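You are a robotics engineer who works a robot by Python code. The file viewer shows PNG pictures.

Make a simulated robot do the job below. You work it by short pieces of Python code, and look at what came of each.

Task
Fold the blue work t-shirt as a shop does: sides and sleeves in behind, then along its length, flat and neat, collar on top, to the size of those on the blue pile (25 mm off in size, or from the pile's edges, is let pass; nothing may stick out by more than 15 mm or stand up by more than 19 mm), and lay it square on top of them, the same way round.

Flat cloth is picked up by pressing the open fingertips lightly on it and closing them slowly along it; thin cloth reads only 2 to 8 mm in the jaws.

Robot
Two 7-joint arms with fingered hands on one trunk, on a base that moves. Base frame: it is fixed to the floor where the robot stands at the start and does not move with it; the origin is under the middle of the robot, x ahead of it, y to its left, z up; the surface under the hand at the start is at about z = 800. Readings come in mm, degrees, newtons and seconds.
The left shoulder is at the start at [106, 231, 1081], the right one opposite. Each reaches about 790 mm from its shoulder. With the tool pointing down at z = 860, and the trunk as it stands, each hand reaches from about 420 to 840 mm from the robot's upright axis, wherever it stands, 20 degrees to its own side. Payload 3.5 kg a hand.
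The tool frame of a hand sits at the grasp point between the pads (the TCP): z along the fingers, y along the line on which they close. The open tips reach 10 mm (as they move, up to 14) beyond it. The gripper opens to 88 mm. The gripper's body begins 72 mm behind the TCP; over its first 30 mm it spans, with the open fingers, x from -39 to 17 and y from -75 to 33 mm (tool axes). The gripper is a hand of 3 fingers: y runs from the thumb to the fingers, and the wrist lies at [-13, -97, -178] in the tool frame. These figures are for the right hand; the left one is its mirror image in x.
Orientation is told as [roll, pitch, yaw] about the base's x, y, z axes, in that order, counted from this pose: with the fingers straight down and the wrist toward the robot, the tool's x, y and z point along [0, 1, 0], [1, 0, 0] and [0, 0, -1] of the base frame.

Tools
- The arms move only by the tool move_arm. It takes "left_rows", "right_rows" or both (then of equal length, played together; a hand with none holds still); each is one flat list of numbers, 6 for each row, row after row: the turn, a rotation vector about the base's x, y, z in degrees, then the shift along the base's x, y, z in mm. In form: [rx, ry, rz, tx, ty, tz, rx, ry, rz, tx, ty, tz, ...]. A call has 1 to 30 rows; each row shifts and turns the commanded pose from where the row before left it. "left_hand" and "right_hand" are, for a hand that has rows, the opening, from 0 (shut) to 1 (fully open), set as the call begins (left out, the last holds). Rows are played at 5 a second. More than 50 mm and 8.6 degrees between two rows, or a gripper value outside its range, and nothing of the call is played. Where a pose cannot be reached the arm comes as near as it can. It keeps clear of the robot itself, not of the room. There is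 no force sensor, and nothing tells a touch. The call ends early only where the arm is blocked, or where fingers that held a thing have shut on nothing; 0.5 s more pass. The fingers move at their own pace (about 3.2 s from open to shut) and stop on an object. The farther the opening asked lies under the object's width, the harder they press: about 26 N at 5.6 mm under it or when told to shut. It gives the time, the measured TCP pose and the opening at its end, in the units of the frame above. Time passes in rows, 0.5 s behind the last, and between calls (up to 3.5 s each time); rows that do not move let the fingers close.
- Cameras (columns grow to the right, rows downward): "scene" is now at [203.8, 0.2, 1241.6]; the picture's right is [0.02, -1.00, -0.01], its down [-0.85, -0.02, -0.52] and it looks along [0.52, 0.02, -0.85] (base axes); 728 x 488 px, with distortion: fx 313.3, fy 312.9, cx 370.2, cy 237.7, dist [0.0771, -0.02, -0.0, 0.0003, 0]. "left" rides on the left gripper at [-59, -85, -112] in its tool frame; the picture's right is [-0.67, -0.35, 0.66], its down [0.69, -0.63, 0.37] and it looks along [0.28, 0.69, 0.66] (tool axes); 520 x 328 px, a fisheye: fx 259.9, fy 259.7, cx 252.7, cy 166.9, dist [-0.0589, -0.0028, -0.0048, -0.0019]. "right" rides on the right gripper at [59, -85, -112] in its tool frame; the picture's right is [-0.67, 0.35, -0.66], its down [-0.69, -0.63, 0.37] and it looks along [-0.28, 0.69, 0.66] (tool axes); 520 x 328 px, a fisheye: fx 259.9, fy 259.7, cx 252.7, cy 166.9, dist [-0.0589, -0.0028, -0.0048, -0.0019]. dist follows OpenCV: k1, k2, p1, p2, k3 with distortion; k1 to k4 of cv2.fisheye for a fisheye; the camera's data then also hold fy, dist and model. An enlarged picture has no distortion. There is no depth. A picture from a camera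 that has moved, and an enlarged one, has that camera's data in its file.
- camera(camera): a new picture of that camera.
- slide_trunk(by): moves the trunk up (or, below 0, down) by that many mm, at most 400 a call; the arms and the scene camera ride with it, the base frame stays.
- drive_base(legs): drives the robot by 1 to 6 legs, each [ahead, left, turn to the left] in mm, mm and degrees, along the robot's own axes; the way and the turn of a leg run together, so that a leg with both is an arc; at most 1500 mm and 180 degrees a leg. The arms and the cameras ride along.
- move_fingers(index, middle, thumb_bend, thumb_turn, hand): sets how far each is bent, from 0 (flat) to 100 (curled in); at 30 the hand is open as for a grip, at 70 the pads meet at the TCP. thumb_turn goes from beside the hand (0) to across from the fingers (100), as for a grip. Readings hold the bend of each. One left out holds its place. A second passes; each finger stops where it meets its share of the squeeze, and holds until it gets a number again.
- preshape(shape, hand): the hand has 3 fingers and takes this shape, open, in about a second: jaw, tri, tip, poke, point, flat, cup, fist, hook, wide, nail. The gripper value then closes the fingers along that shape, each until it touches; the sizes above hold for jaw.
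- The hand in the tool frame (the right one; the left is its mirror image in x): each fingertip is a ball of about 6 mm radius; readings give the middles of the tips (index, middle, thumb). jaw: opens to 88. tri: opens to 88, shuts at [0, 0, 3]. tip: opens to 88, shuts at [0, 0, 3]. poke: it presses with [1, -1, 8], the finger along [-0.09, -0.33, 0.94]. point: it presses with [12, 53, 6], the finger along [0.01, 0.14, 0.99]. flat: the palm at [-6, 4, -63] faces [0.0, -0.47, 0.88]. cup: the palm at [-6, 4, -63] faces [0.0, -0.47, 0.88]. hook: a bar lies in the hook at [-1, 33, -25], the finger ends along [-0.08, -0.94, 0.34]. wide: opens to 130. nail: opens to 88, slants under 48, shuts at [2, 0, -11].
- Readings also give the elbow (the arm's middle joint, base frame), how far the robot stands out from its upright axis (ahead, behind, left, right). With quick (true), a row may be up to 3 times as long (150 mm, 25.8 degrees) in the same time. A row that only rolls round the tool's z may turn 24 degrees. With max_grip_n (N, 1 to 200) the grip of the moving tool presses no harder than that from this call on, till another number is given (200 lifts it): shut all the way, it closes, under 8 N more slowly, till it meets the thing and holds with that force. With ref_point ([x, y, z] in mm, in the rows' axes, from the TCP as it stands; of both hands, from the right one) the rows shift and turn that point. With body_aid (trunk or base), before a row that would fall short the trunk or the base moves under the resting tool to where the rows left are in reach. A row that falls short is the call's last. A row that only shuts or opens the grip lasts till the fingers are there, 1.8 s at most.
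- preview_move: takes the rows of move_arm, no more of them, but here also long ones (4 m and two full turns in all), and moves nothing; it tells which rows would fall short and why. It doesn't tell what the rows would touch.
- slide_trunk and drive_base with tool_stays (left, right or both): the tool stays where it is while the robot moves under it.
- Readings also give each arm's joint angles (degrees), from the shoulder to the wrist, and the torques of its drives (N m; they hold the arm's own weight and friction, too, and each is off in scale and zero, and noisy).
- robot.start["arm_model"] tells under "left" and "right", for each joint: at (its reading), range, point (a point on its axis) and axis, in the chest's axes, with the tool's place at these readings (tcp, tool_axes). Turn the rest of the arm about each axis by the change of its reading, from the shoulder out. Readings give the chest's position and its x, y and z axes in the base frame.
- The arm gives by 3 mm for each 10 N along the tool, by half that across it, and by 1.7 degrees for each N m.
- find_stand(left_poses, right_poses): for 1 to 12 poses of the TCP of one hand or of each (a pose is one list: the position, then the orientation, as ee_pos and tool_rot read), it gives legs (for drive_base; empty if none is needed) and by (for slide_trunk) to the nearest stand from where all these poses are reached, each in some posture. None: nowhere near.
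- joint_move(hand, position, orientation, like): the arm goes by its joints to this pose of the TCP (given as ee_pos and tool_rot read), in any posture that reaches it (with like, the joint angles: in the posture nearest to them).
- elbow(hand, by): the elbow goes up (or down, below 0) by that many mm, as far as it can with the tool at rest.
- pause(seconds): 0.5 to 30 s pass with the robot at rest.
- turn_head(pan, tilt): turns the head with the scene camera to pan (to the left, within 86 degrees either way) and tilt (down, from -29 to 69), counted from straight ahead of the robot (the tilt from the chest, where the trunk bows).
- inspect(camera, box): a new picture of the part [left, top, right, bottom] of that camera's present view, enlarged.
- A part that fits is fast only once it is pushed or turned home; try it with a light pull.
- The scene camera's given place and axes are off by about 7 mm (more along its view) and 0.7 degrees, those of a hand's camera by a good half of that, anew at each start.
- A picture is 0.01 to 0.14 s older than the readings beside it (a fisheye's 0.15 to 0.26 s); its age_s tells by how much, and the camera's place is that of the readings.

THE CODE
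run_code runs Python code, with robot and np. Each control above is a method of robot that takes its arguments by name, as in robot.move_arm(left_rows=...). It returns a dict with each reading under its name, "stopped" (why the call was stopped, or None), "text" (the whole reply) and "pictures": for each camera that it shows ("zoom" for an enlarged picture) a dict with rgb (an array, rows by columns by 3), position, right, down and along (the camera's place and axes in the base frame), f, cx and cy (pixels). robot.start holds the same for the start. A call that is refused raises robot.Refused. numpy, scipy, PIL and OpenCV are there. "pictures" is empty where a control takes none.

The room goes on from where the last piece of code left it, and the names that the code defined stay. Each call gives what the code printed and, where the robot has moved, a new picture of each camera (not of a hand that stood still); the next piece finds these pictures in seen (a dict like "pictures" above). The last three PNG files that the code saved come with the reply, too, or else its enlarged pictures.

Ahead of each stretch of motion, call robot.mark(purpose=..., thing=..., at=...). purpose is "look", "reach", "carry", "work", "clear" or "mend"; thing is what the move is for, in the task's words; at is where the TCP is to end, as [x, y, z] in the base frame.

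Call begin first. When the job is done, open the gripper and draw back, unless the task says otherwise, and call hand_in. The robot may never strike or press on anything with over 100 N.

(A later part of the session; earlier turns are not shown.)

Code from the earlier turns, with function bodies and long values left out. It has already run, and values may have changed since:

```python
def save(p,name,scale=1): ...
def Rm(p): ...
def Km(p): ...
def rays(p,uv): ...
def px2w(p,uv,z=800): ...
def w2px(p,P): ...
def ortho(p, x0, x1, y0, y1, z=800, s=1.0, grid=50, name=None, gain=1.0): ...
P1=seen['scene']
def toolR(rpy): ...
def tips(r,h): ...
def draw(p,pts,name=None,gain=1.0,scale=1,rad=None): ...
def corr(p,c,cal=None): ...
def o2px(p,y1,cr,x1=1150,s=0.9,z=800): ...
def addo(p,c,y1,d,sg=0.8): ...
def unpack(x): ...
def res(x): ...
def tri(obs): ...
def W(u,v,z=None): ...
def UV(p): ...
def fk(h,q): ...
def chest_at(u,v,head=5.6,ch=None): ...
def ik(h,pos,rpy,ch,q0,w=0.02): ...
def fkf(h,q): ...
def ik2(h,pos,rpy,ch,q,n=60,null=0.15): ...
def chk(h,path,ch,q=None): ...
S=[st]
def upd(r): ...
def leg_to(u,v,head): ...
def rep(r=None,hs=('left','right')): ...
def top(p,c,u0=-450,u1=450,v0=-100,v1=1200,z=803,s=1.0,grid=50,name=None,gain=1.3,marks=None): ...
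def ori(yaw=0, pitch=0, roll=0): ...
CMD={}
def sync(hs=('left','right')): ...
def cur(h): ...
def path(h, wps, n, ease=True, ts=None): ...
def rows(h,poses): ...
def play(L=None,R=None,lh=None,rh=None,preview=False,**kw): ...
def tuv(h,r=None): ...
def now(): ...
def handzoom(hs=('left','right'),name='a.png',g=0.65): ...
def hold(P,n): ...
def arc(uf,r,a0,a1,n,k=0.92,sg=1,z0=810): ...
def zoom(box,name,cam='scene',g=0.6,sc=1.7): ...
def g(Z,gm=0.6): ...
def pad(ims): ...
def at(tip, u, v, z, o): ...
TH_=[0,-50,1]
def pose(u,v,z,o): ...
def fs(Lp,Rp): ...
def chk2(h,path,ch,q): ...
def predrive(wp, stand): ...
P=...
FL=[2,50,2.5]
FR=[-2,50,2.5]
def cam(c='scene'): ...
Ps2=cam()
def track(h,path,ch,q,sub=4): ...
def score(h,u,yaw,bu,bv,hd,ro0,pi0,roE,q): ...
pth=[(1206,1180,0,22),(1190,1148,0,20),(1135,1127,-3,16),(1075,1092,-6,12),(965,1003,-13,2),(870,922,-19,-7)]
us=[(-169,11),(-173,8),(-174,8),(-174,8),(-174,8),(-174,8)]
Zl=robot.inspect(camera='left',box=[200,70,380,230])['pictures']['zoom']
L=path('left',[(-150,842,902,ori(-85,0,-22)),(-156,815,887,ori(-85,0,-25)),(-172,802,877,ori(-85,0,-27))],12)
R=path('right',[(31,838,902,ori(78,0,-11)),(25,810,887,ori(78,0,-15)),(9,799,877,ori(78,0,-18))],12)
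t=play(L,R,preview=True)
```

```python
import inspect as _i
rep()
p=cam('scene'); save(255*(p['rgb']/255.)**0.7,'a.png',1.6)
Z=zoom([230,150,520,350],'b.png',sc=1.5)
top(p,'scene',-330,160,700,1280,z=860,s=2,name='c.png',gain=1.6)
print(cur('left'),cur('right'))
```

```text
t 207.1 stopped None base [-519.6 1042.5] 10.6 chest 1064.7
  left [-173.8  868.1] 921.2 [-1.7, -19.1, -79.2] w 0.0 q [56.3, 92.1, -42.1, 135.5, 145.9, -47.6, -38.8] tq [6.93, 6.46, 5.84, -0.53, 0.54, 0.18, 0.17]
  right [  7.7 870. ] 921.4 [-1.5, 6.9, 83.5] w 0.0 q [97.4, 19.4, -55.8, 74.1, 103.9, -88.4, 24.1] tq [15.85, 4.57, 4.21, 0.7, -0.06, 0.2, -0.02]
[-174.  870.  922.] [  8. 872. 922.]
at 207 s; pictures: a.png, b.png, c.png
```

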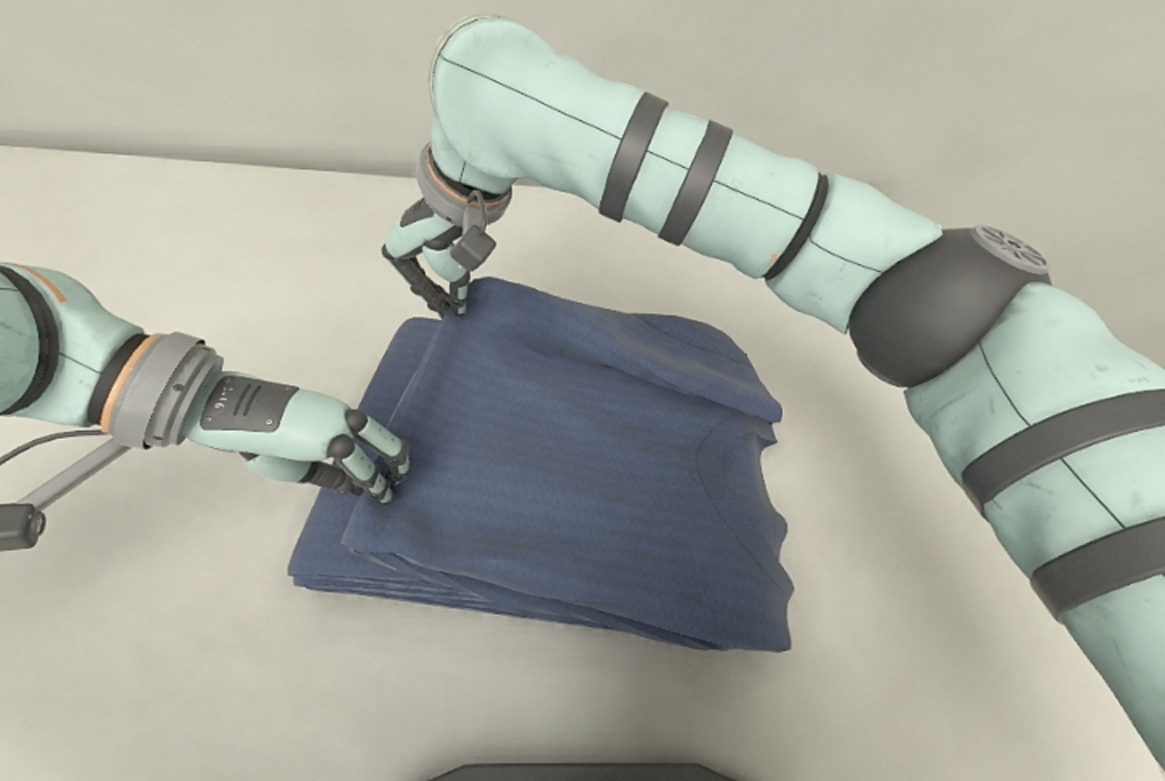

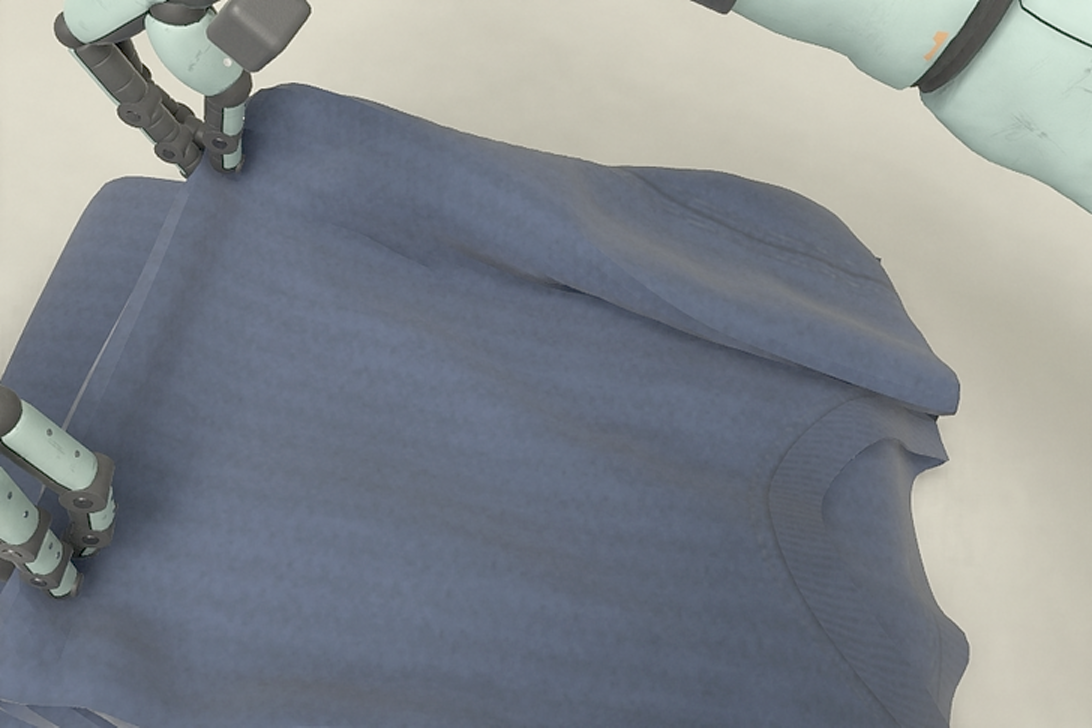

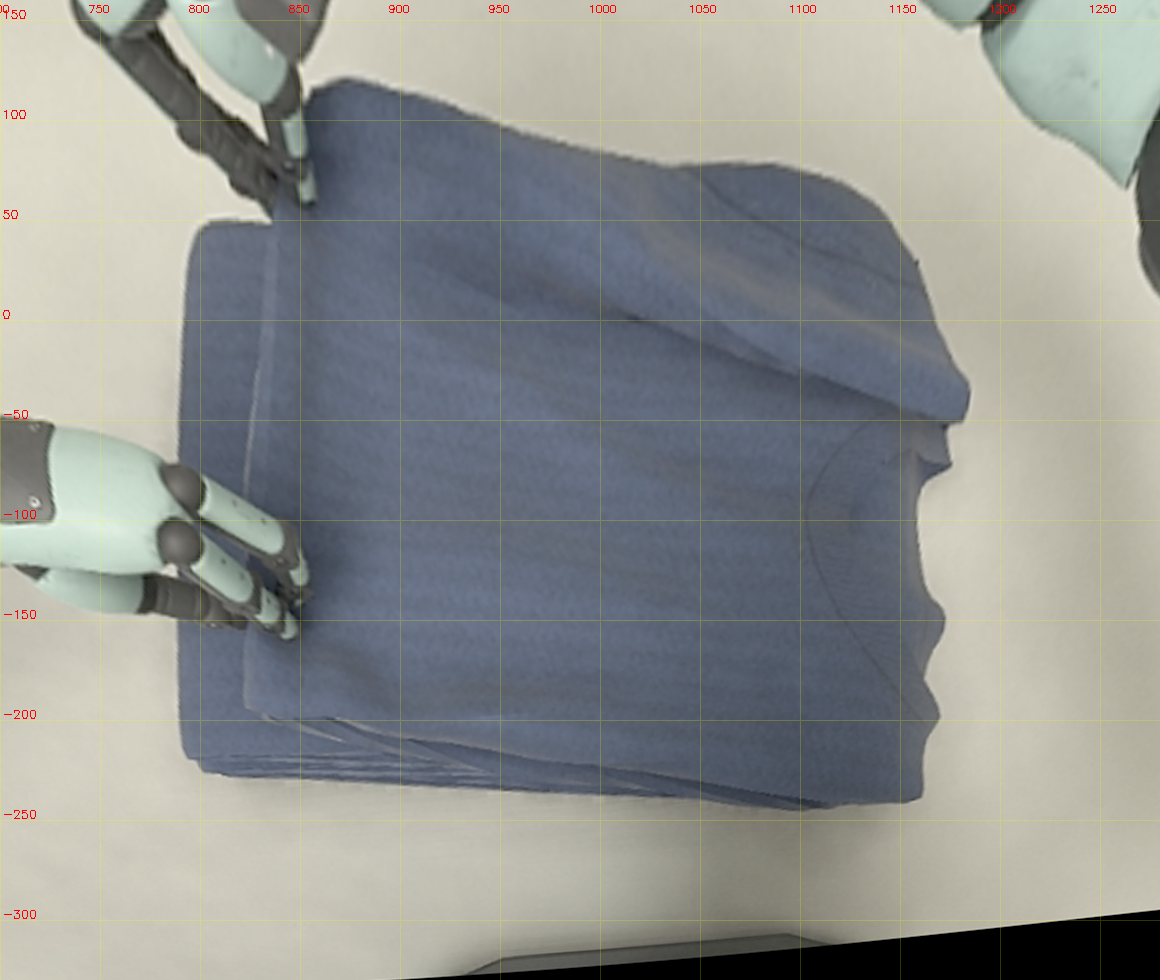

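```python
for yaw,rl in ((78,(-7,-6,-5)),(84,(-8,-8,-8)),(78,(-5,-2,0))):
    L=path('left',[(-150,842,902,ori(-85,0,-22)),(-156,815,887,ori(-85,0,-25)),(-172,802,877,ori(-85,0,-27))],10)
    R=path('right',[(31,838,902,ori(yaw,0,rl[0])),(25,810,887,ori(yaw,0,rl[1])),(9,799,877,ori(yaw,0,rl[2]))],10)
    print(yaw,rl); t=play(L,R,preview=True)
print(tuv('left'),tips(S[0],'left')[:,2]); print(tuv('right'),tips(S[0],'right')[:,2])
handzoom(name='a.png')
```

```text
78 (-7, -6, -5)
left_rows 10 max step 12.8 1.2
right_rows 10 max step 13.4 0.4
every row is in reach
left fingertips at the last pose, as now bent (base frame): [[538.0, -746.0, 875.0], [552.0, -746.0, 874.0], [542.0, -734.0, 868.0]]
right fingertips at the last pose, as now bent (base frame): [[718.0, -719.0, 872.0], [732.0, -720.0, 875.0], [721.0, -730.0, 876.0]]
84 (-8, -8, -8)
left_rows 10 max step 12.8 1.2
right_rows 10 max step 13.4 1.6
every row is in reach
left fingertips at the last pose, as now bent (base frame): [[538.0, -746.0, 875.0], [552.0, -746.0, 874.0], [542.0, -734.0, 868.0]]
right fingertips at the last pose, as now bent (base frame): [[717.0, -720.0, 872.0], [731.0, -719.0, 874.0], [722.0, -731.0, 876.0]]
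78 (-5, -2, 0)
left_rows 10 max step 12.8 1.2
right_rows 10 max step 13.4 1.2
every row is in reach
left fingertips at the last pose, as now bent (base frame): [[538.0, -746.0, 875.0], [552.0, -746.0, 874.0], [542.0, -734.0, 868.0]]
right fingertips at the last pose, as now bent (base frame): [[717.0, -719.0, 873.0], [732.0, -719.0, 875.0], [721.0, -730.0, 875.0]]
[[-178.9  870.6]
 [-164.6  871.2]
 [-173.4  857.2]] [918.9 918.4 914.2]
[[  3.6 865.6]
 [ 17.5 869. ]
 [  6.1 878.1]] [916.9 919.8 920.5]
at 207 s; pictures: scene, a.png
```

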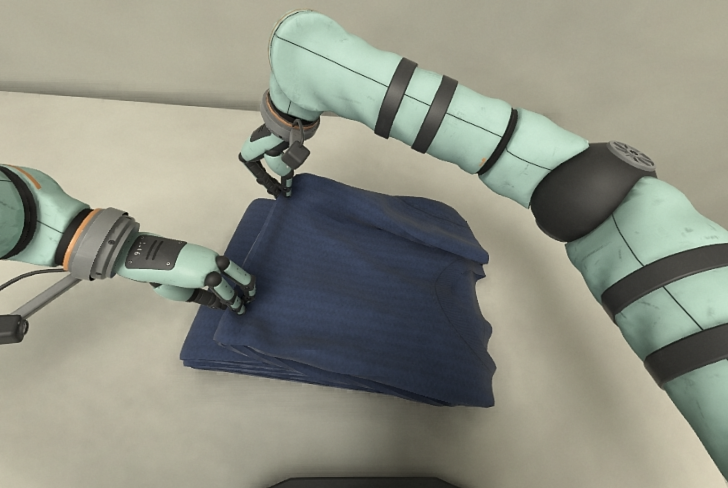

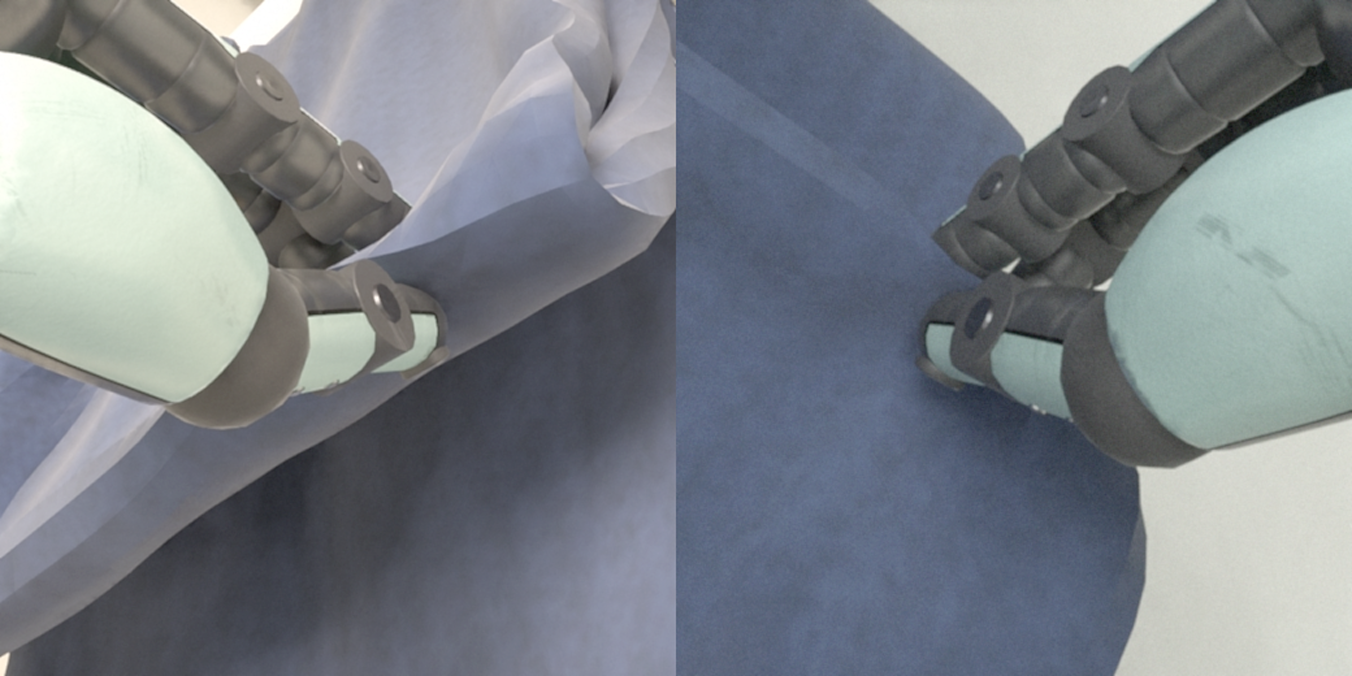

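```python
pl=cam('left'); save(255*(pl['rgb']/255.)**0.7,'a.png',2.2)
Z=zoom([260,90,460,250],'b.png',cam='left',g=0.8,sc=2)
Z=zoom([190,300,400,420],'c.png',g=0.55,sc=1.7)
print(UV(pl['position']),pl['position'][2])
```

```text
[-239.5  755.9] 1001.2
at 207 s; pictures: a.png, b.png, c.png
```

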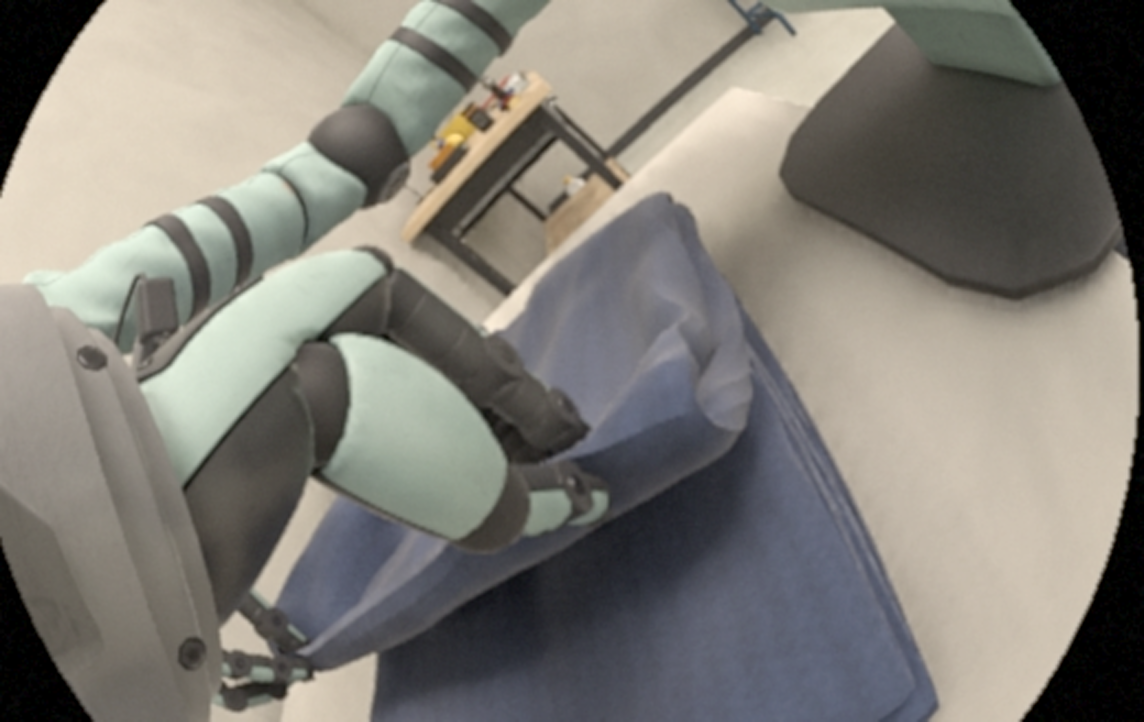

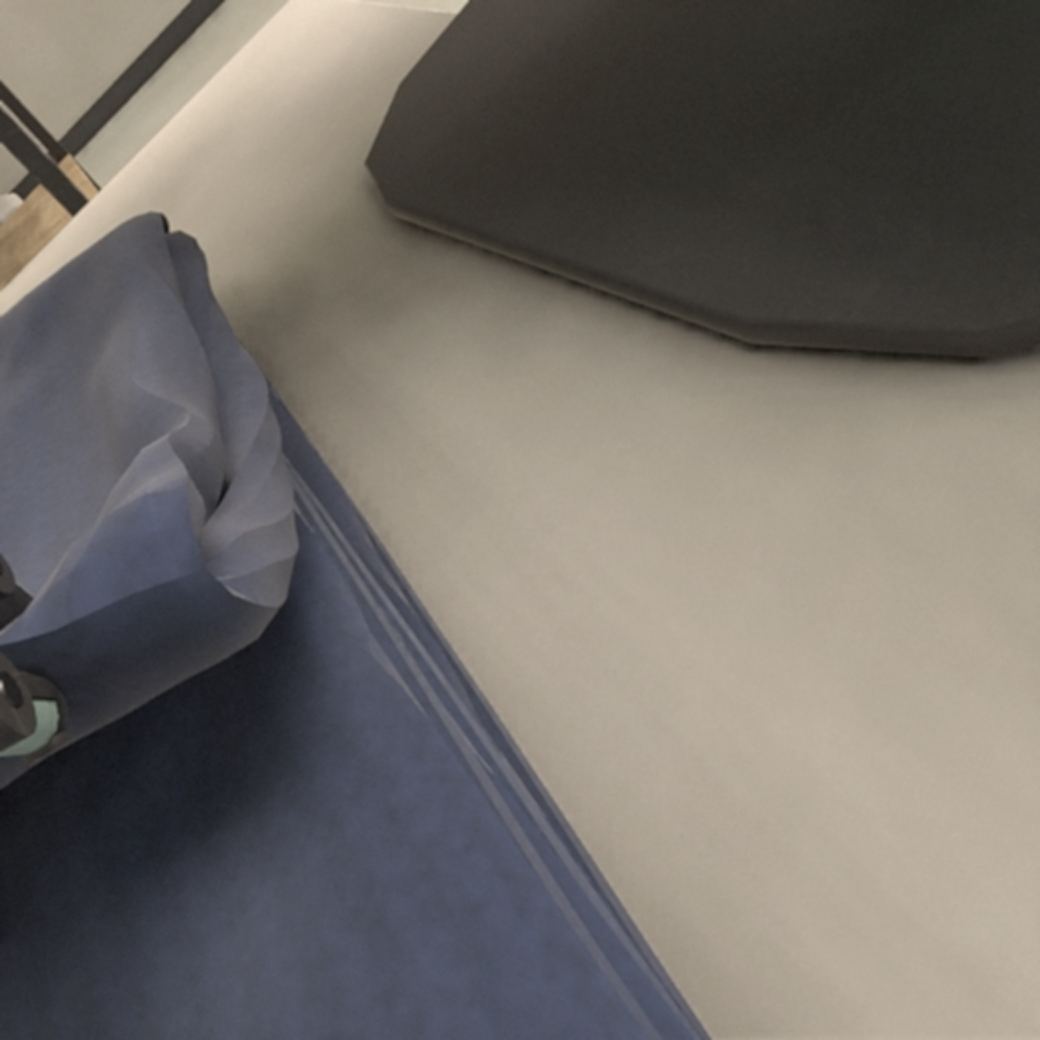

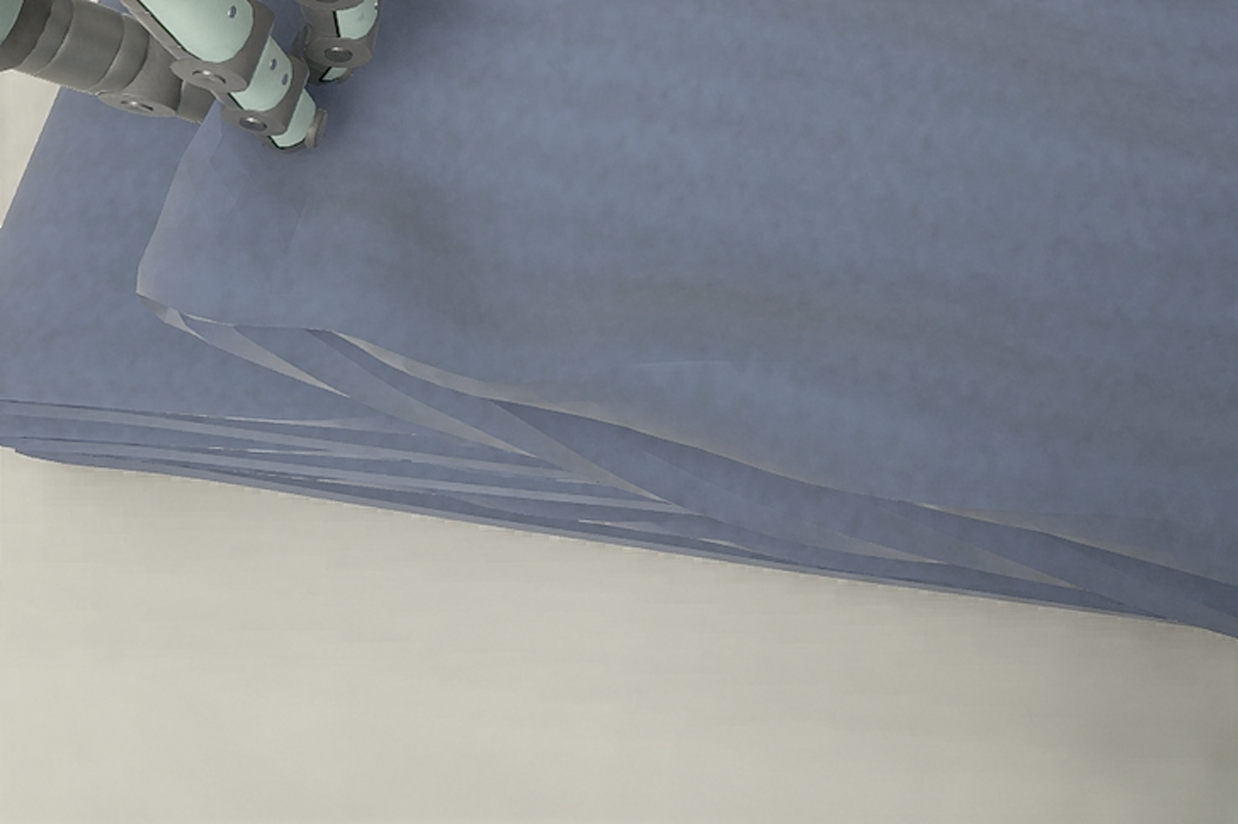

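```python
L=path('left',[(-150,842,902,ori(-85,0,-22)),(-156,815,887,ori(-85,0,-25)),(-172,802,877,ori(-85,0,-27))],10)
R=path('right',[(31,838,902,ori(81,0,-7)),(25,810,887,ori(84,0,-8)),(9,799,877,ori(84,0,-8))],10)
t=play(L,R,preview=True)
if 'every row' in t['text']:
    robot.mark(purpose='carry',thing='blue work t-shirt, square onto the blue pile',at=list(map(float,L[-1][0])))
    r=play(L,R)
    p=cam('scene')
    Z=zoom([170,170,520,420],'b.png',sc=1.5)
    top(p,'scene',-330,160,700,1280,z=865,s=2,name='c.png',gain=1.6)
    handzoom(name='a.png')
```

```text
left_rows 10 max step 12.8 1.2
right_rows 10 max step 13.4 1.2
every row is in reach
left fingertips at the last pose, as now bent (base frame): [[538.0, -746.0, 875.0], [552.0, -746.0, 874.0], [542.0, -734.0, 868.0]]
right fingertips at the last pose, as now bent (base frame): [[717.0, -720.0, 872.0], [731.0, -719.0, 874.0], [722.0, -731.0, 876.0]]
t 209.6 stopped None base [-519.6 1042.5] 10.6 chest 1066.6
  left [-171.7  800. ] 877.9 [-2.3, -27.0, -78.6] w 0.0 q [21.0, 90.5, -18.9, 123.9, 163.1, -58.3, -64.2] tq [3.65, 9.94, 4.59, 0.3, 0.01, -0.68, 0.18]
  right [  9.  796.5] 877.5 [-1.0, 8.1, 89.3] w 0.0 q [99.9, 1.0, -54.2, 46.5, 100.6, -83.6, 6.0] tq [14.53, 4.31, 2.9, 1.36, 0.08, 0.38, -0.01]
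   left meas-cmd [0.1 2.1 0.9] tips [[-5.2, 1.2, 3.0], [9.0, 2.8, 3.7], [1.5, -12.5, 3.0]]
   right meas-cmd [-0.2  2.5  0.5] tips [[5.1, 4.0, 3.9], [-9.3, 3.2, 1.5], [0.0, -8.1, 1.9]]
at 211 s; pictures: scene, right, left, b.png, c.png, a.png
```

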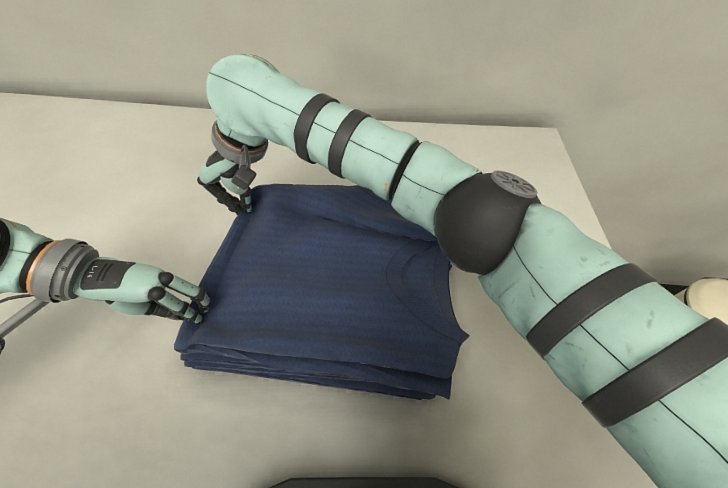

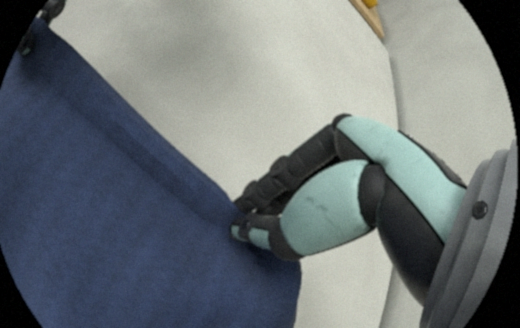

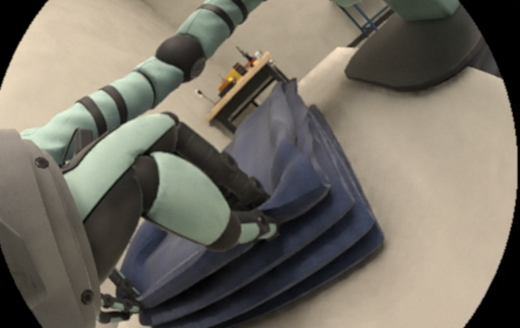

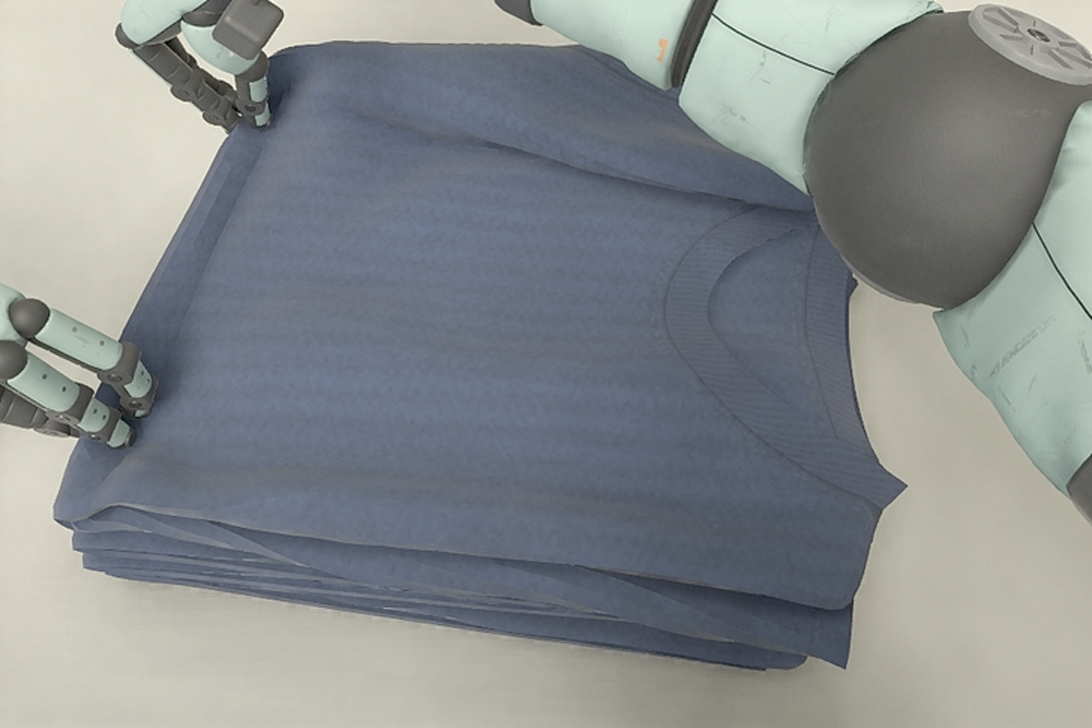

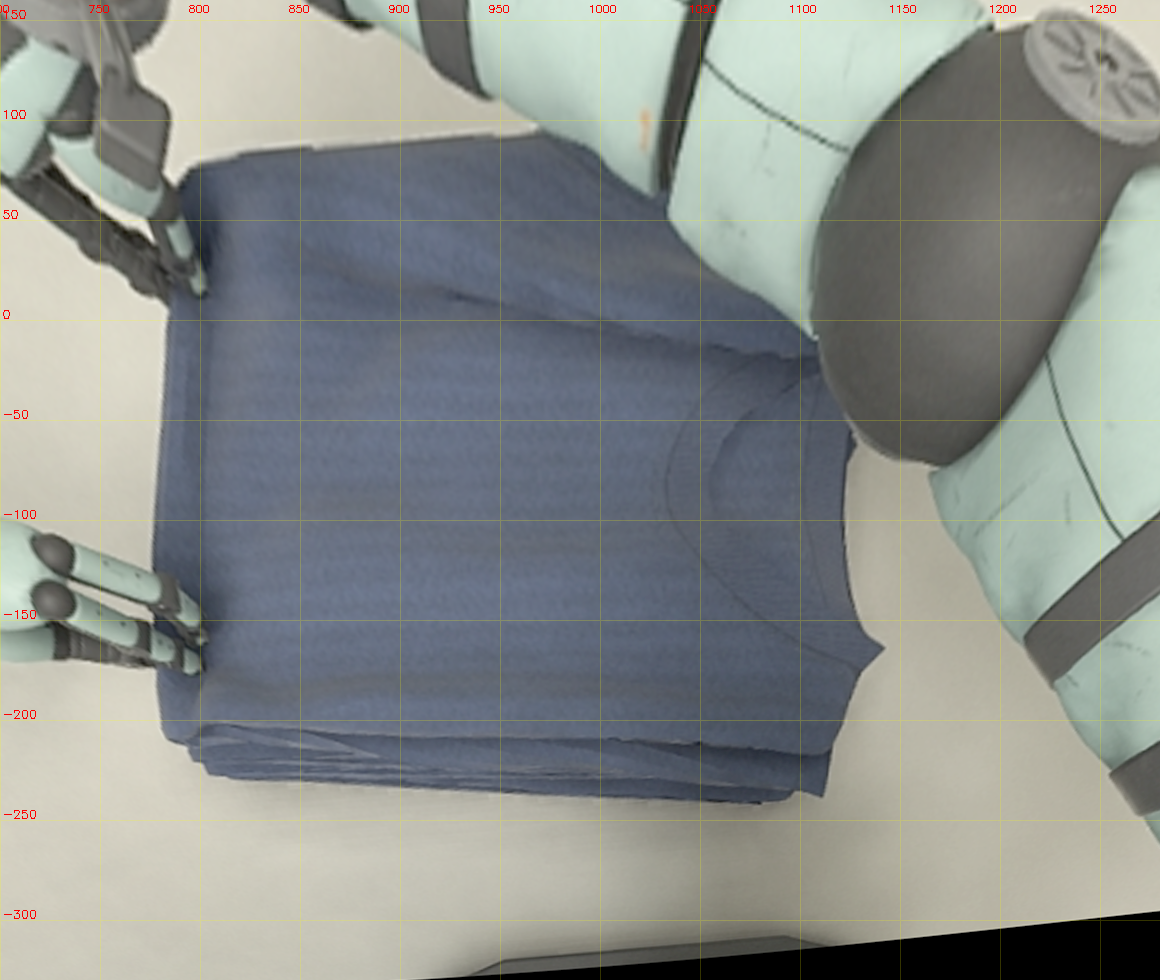

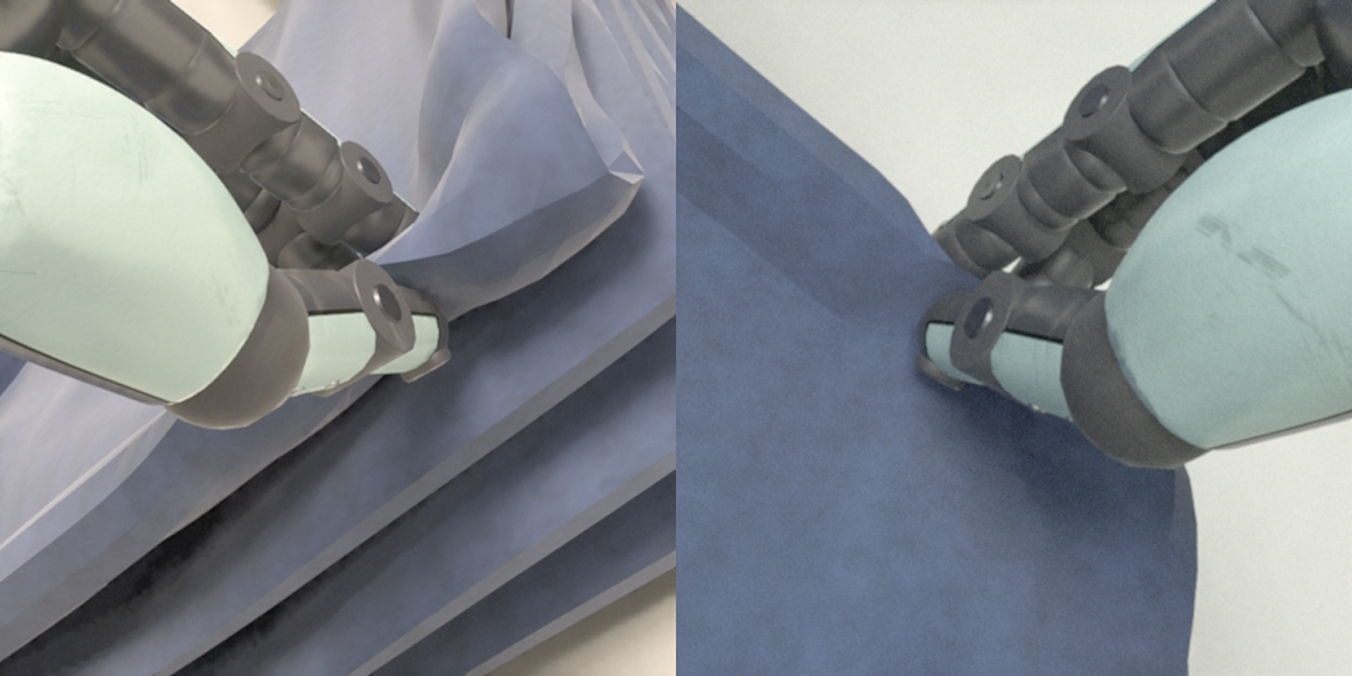

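```python
pics=[k for k,v in globals().items() if isinstance(v,dict) and 'rgb' in v]
for k in pics:
    v=globals()[k]; print(k,v['rgb'].shape,UV(v['position']).round(0),round(v['position'][2]))
import os, glob
for f in sorted(glob.glob('*.png'),key=os.path.getmtime): print(f,end=' ')
print(os.getcwd())
print(TH_,FL,FR)
```

```text
p (488, 728, 3) [-310. 1021.] 1251
P1 (488, 728, 3) [-459.   94.] 1261
Z1 (485, 728, 3) [-459.   94.] 1261
Zc (485, 728, 3) [-459.   94.] 1261
Zp (485, 728, 3) [-459.   94.] 1261
Zr (520, 520, 3) [-345.  364.] 1193
R0 (328, 520, 3) [-345.  364.] 1193
L0 (328, 520, 3) [-177.  160.] 1226
Zs (485, 728, 3) [-459.   94.] 1261
Zrh (520, 520, 3) [-345.  364.] 1193
Zlh (520, 520, 3) [-177.  160.] 1226
Z (485, 728, 3) [-310. 1021.] 1251
P (488, 728, 3) [-351.  463.] 1250
q (488, 728, 3) [-596.  490.] 1257
P2 (488, 728, 3) [-588.  484.] 1250
R2 (328, 520, 3) [-468.  807.] 1193
L2 (328, 520, 3) [-324.  585.] 1226
Zp2 (485, 728, 3) [-588.  484.] 1250
Zp3 (485, 728, 3) [-588.  484.] 1250
L3 (328, 520, 3) [-440.  221.] 959
R3 (328, 520, 3) [-329.  696.] 958
Ps (488, 728, 3) [-345.  278.] 1250
Ls (328, 520, 3) [-274.  371.] 1324
Rs (328, 520, 3) [ 24. 443.] 1011
Za (485, 728, 3) [-345.  278.] 1250
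Zb (485, 728, 3) [-350.  464.] 1250
Zl (520, 520, 3) [-240.  756.] 1001
Zr_ (520, 520, 3) [-124.  570.] 1288
Zs_ (485, 728, 3) [-352.   71.] 1250
Ps2 (488, 728, 3) [-344.  278.] 1250
P5 (488, 728, 3) [-308. 1024.] 1250
Zp5 (485, 728, 3) [-308. 1024.] 1250
pl (328, 520, 3) [-240.  756.] 1001
o0.png o1.png z1.png b.png c.png a.png /workdir/runs/start0
[0, -50, 1] [2, 50, 2.5] [-2, 50, 2.5]
at 211 s; pictures: none, as the robot has not moved
```

```python
top(P1,'scene',-450,450,-150,850,z=803,s=1.1,name='a.png',gain=1.6)
top(P,'scene',-450,450,-150,850,z=806,s=1.1,name='b.png',gain=1.6)
top(Ps2,'scene',-450,450,-150,850,z=806,s=1.1,name='c.png',gain=1.6)
```

```text
at 211 s; pictures: a.png, b.png, c.png
```

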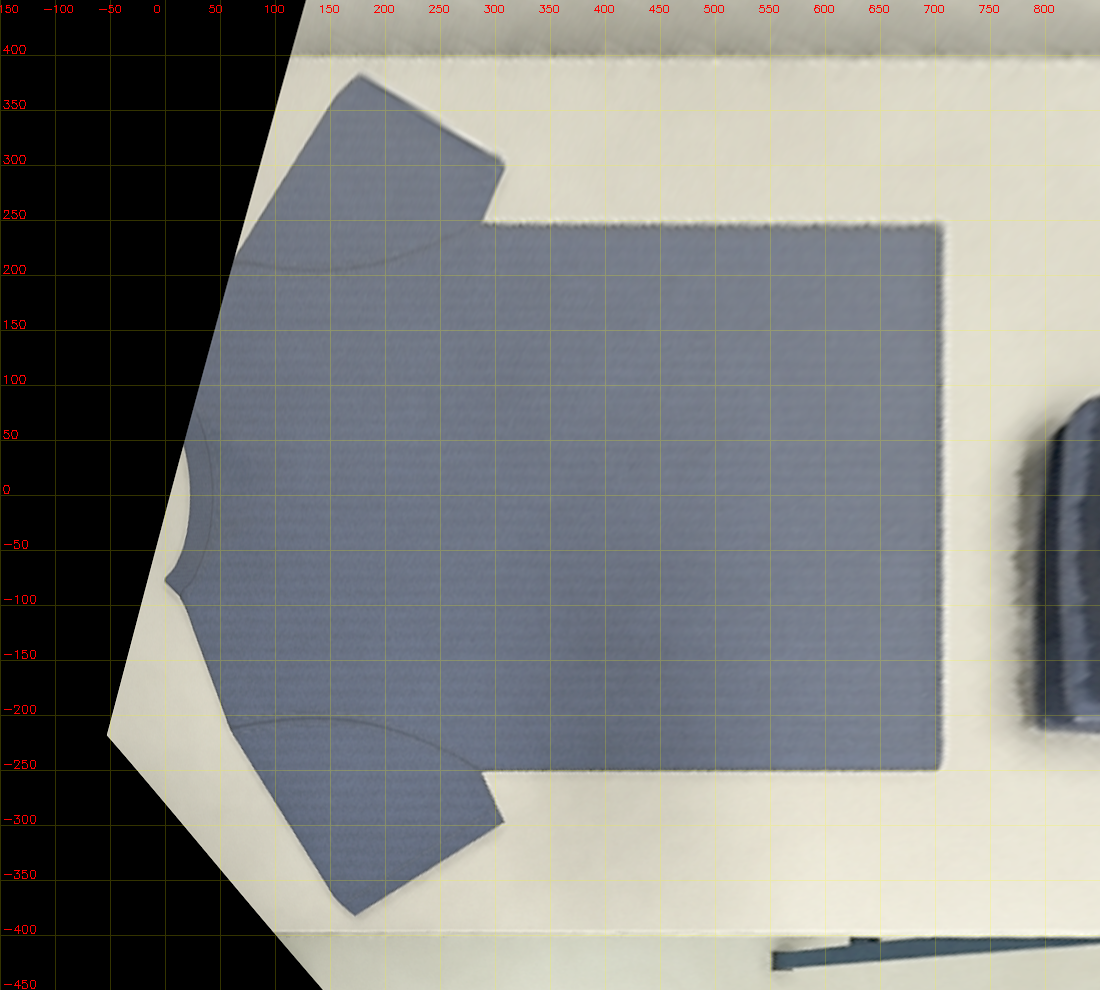

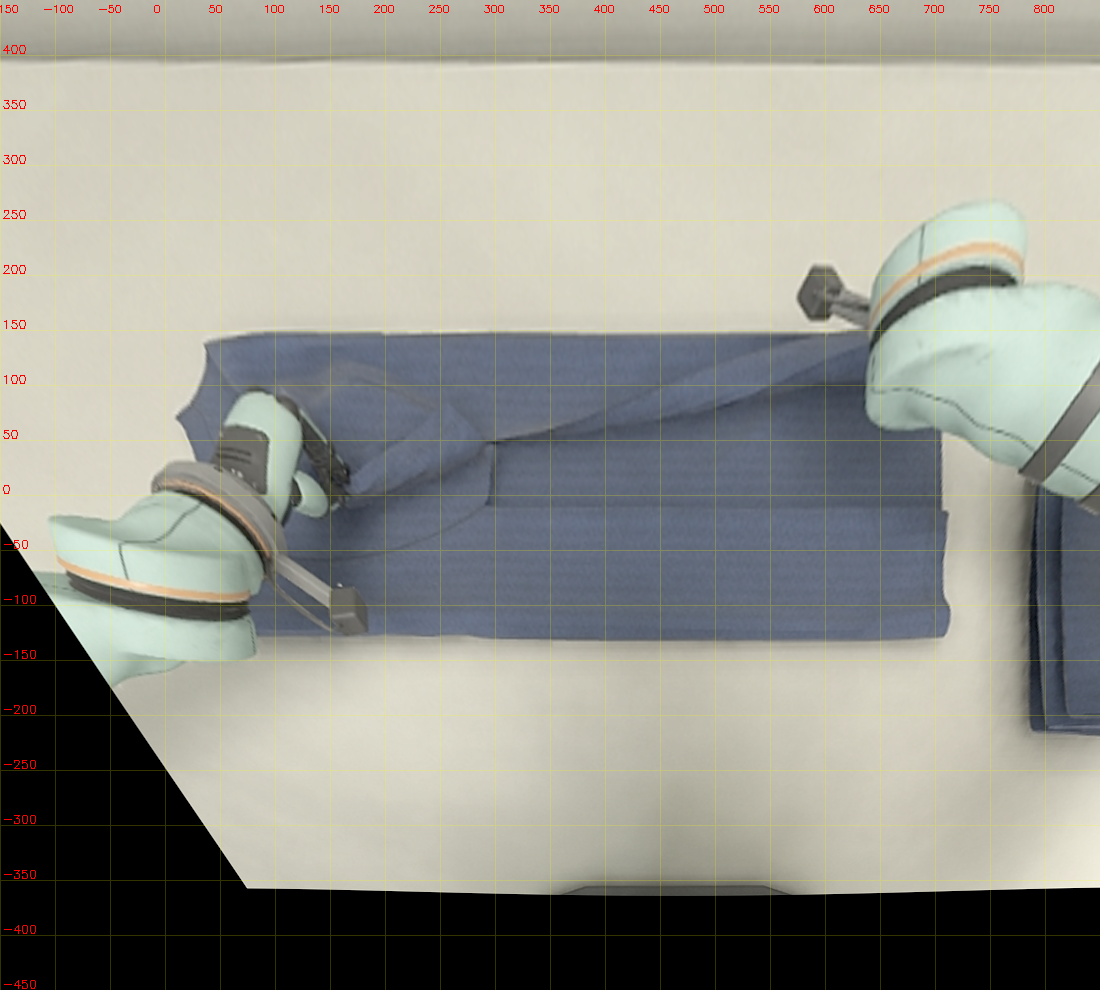

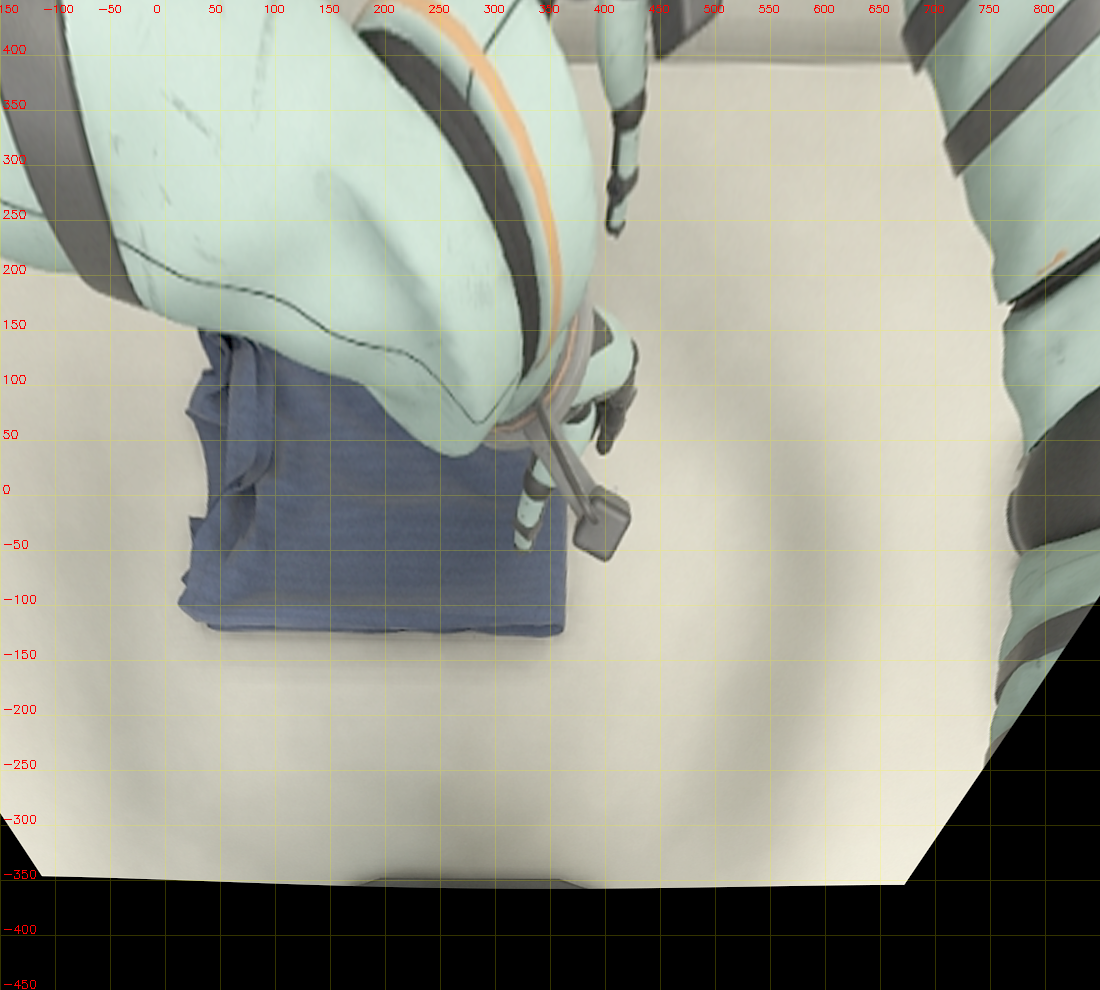

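```python
l0=cur('left'); r0=cur('right')
L1=[CMD['left']]*5; R1=[CMD['right']]*5
sv=dict(CMD)
L2=path('left',[(l0[0],l0[1]-3,l0[2]+30,None),(l0[0]+5,l0[1]+5,l0[2]+70,ori(-80,0,-24)),(-150,830,985,ori(-65,0,-15))],20,ts=[0.2,0.42,1])
R2_=path('right',[(r0[0],r0[1],r0[2]+30,None),(r0[0],r0[1]+25,r0[2]+70,ori(82,0,-6)),(0,1050,975,ori(68,0,0)),(-10,1190,965,ori(55,0,0))],20,ts=[0.2,0.35,0.7,1])
t=play(L1+L2,R1+R2_,preview=True)
if 'every row' in t['text']:
    robot.mark(purpose='clear',thing='blue work t-shirt: let go of the fold edge, go on to its far shoulder corner',at=list(map(float,R2_[-1][0])))
    r=play(L1+L2,R1+R2_,lh=0.35,rh=0.4)
    Pa=cam('scene'); Ra=cam('right'); La=cam('left')
    Za=zoom([170,150,520,410],'b.png',sc=1.6)
    top(Pa,'scene',-330,160,700,1280,z=870,s=2,name='c.png',gain=1.6)
    save(g(Ra,0.65),'a.png',2.4)
```

```text
left_rows 25 max step 12.4 1.9
right_rows 25 max step 49.5 2.8
every row is in reach
left fingertips at the last pose, as now bent (base frame): [[563.0, -772.0, 982.0], [577.0, -768.0, 980.0], [562.0, -758.0, 979.0]]
right fingertips at the last pose, as now bent (base frame): [[739.0, -1108.0, 961.0], [751.0, -1114.0, 963.0], [738.0, -1120.0, 963.0]]
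t 221.6 stopped None base [-519.6 1042.5] 10.6 chest 1066.0
  left [-149.3  828.6] 985.1 [-6.6, -14.0, -58.5] w 31.1 q [42.0, 96.6, -13.0, 132.4, 142.9, -56.2, -8.0] tq [5.85, 7.71, 5.72, -1.79, 0.4, 0.42, 0.09]
  right [ -10.  1188.5] 964.9 [-0.2, 0.0, 60.6] w 35.5 q [67.1, 76.2, -31.3, 119.2, 115.1, -83.8, 32.0] tq [10.24, 7.9, 3.92, -0.52, 0.04, 0.26, 0.05]
   left meas-cmd [0.6 1.5 0.1] tips [[-5.1, 20.8, 2.7], [8.8, 20.8, 3.5], [0.1, -21.9, 3.0]]
   right meas-cmd [-0.2  1.5 -0.1] tips [[4.9, 24.4, 2.5], [-8.3, 23.0, 2.7], [0.1, -23.8, 2.2]]
at 222 s; pictures: scene, right, left, b.png, c.png, a.png
```

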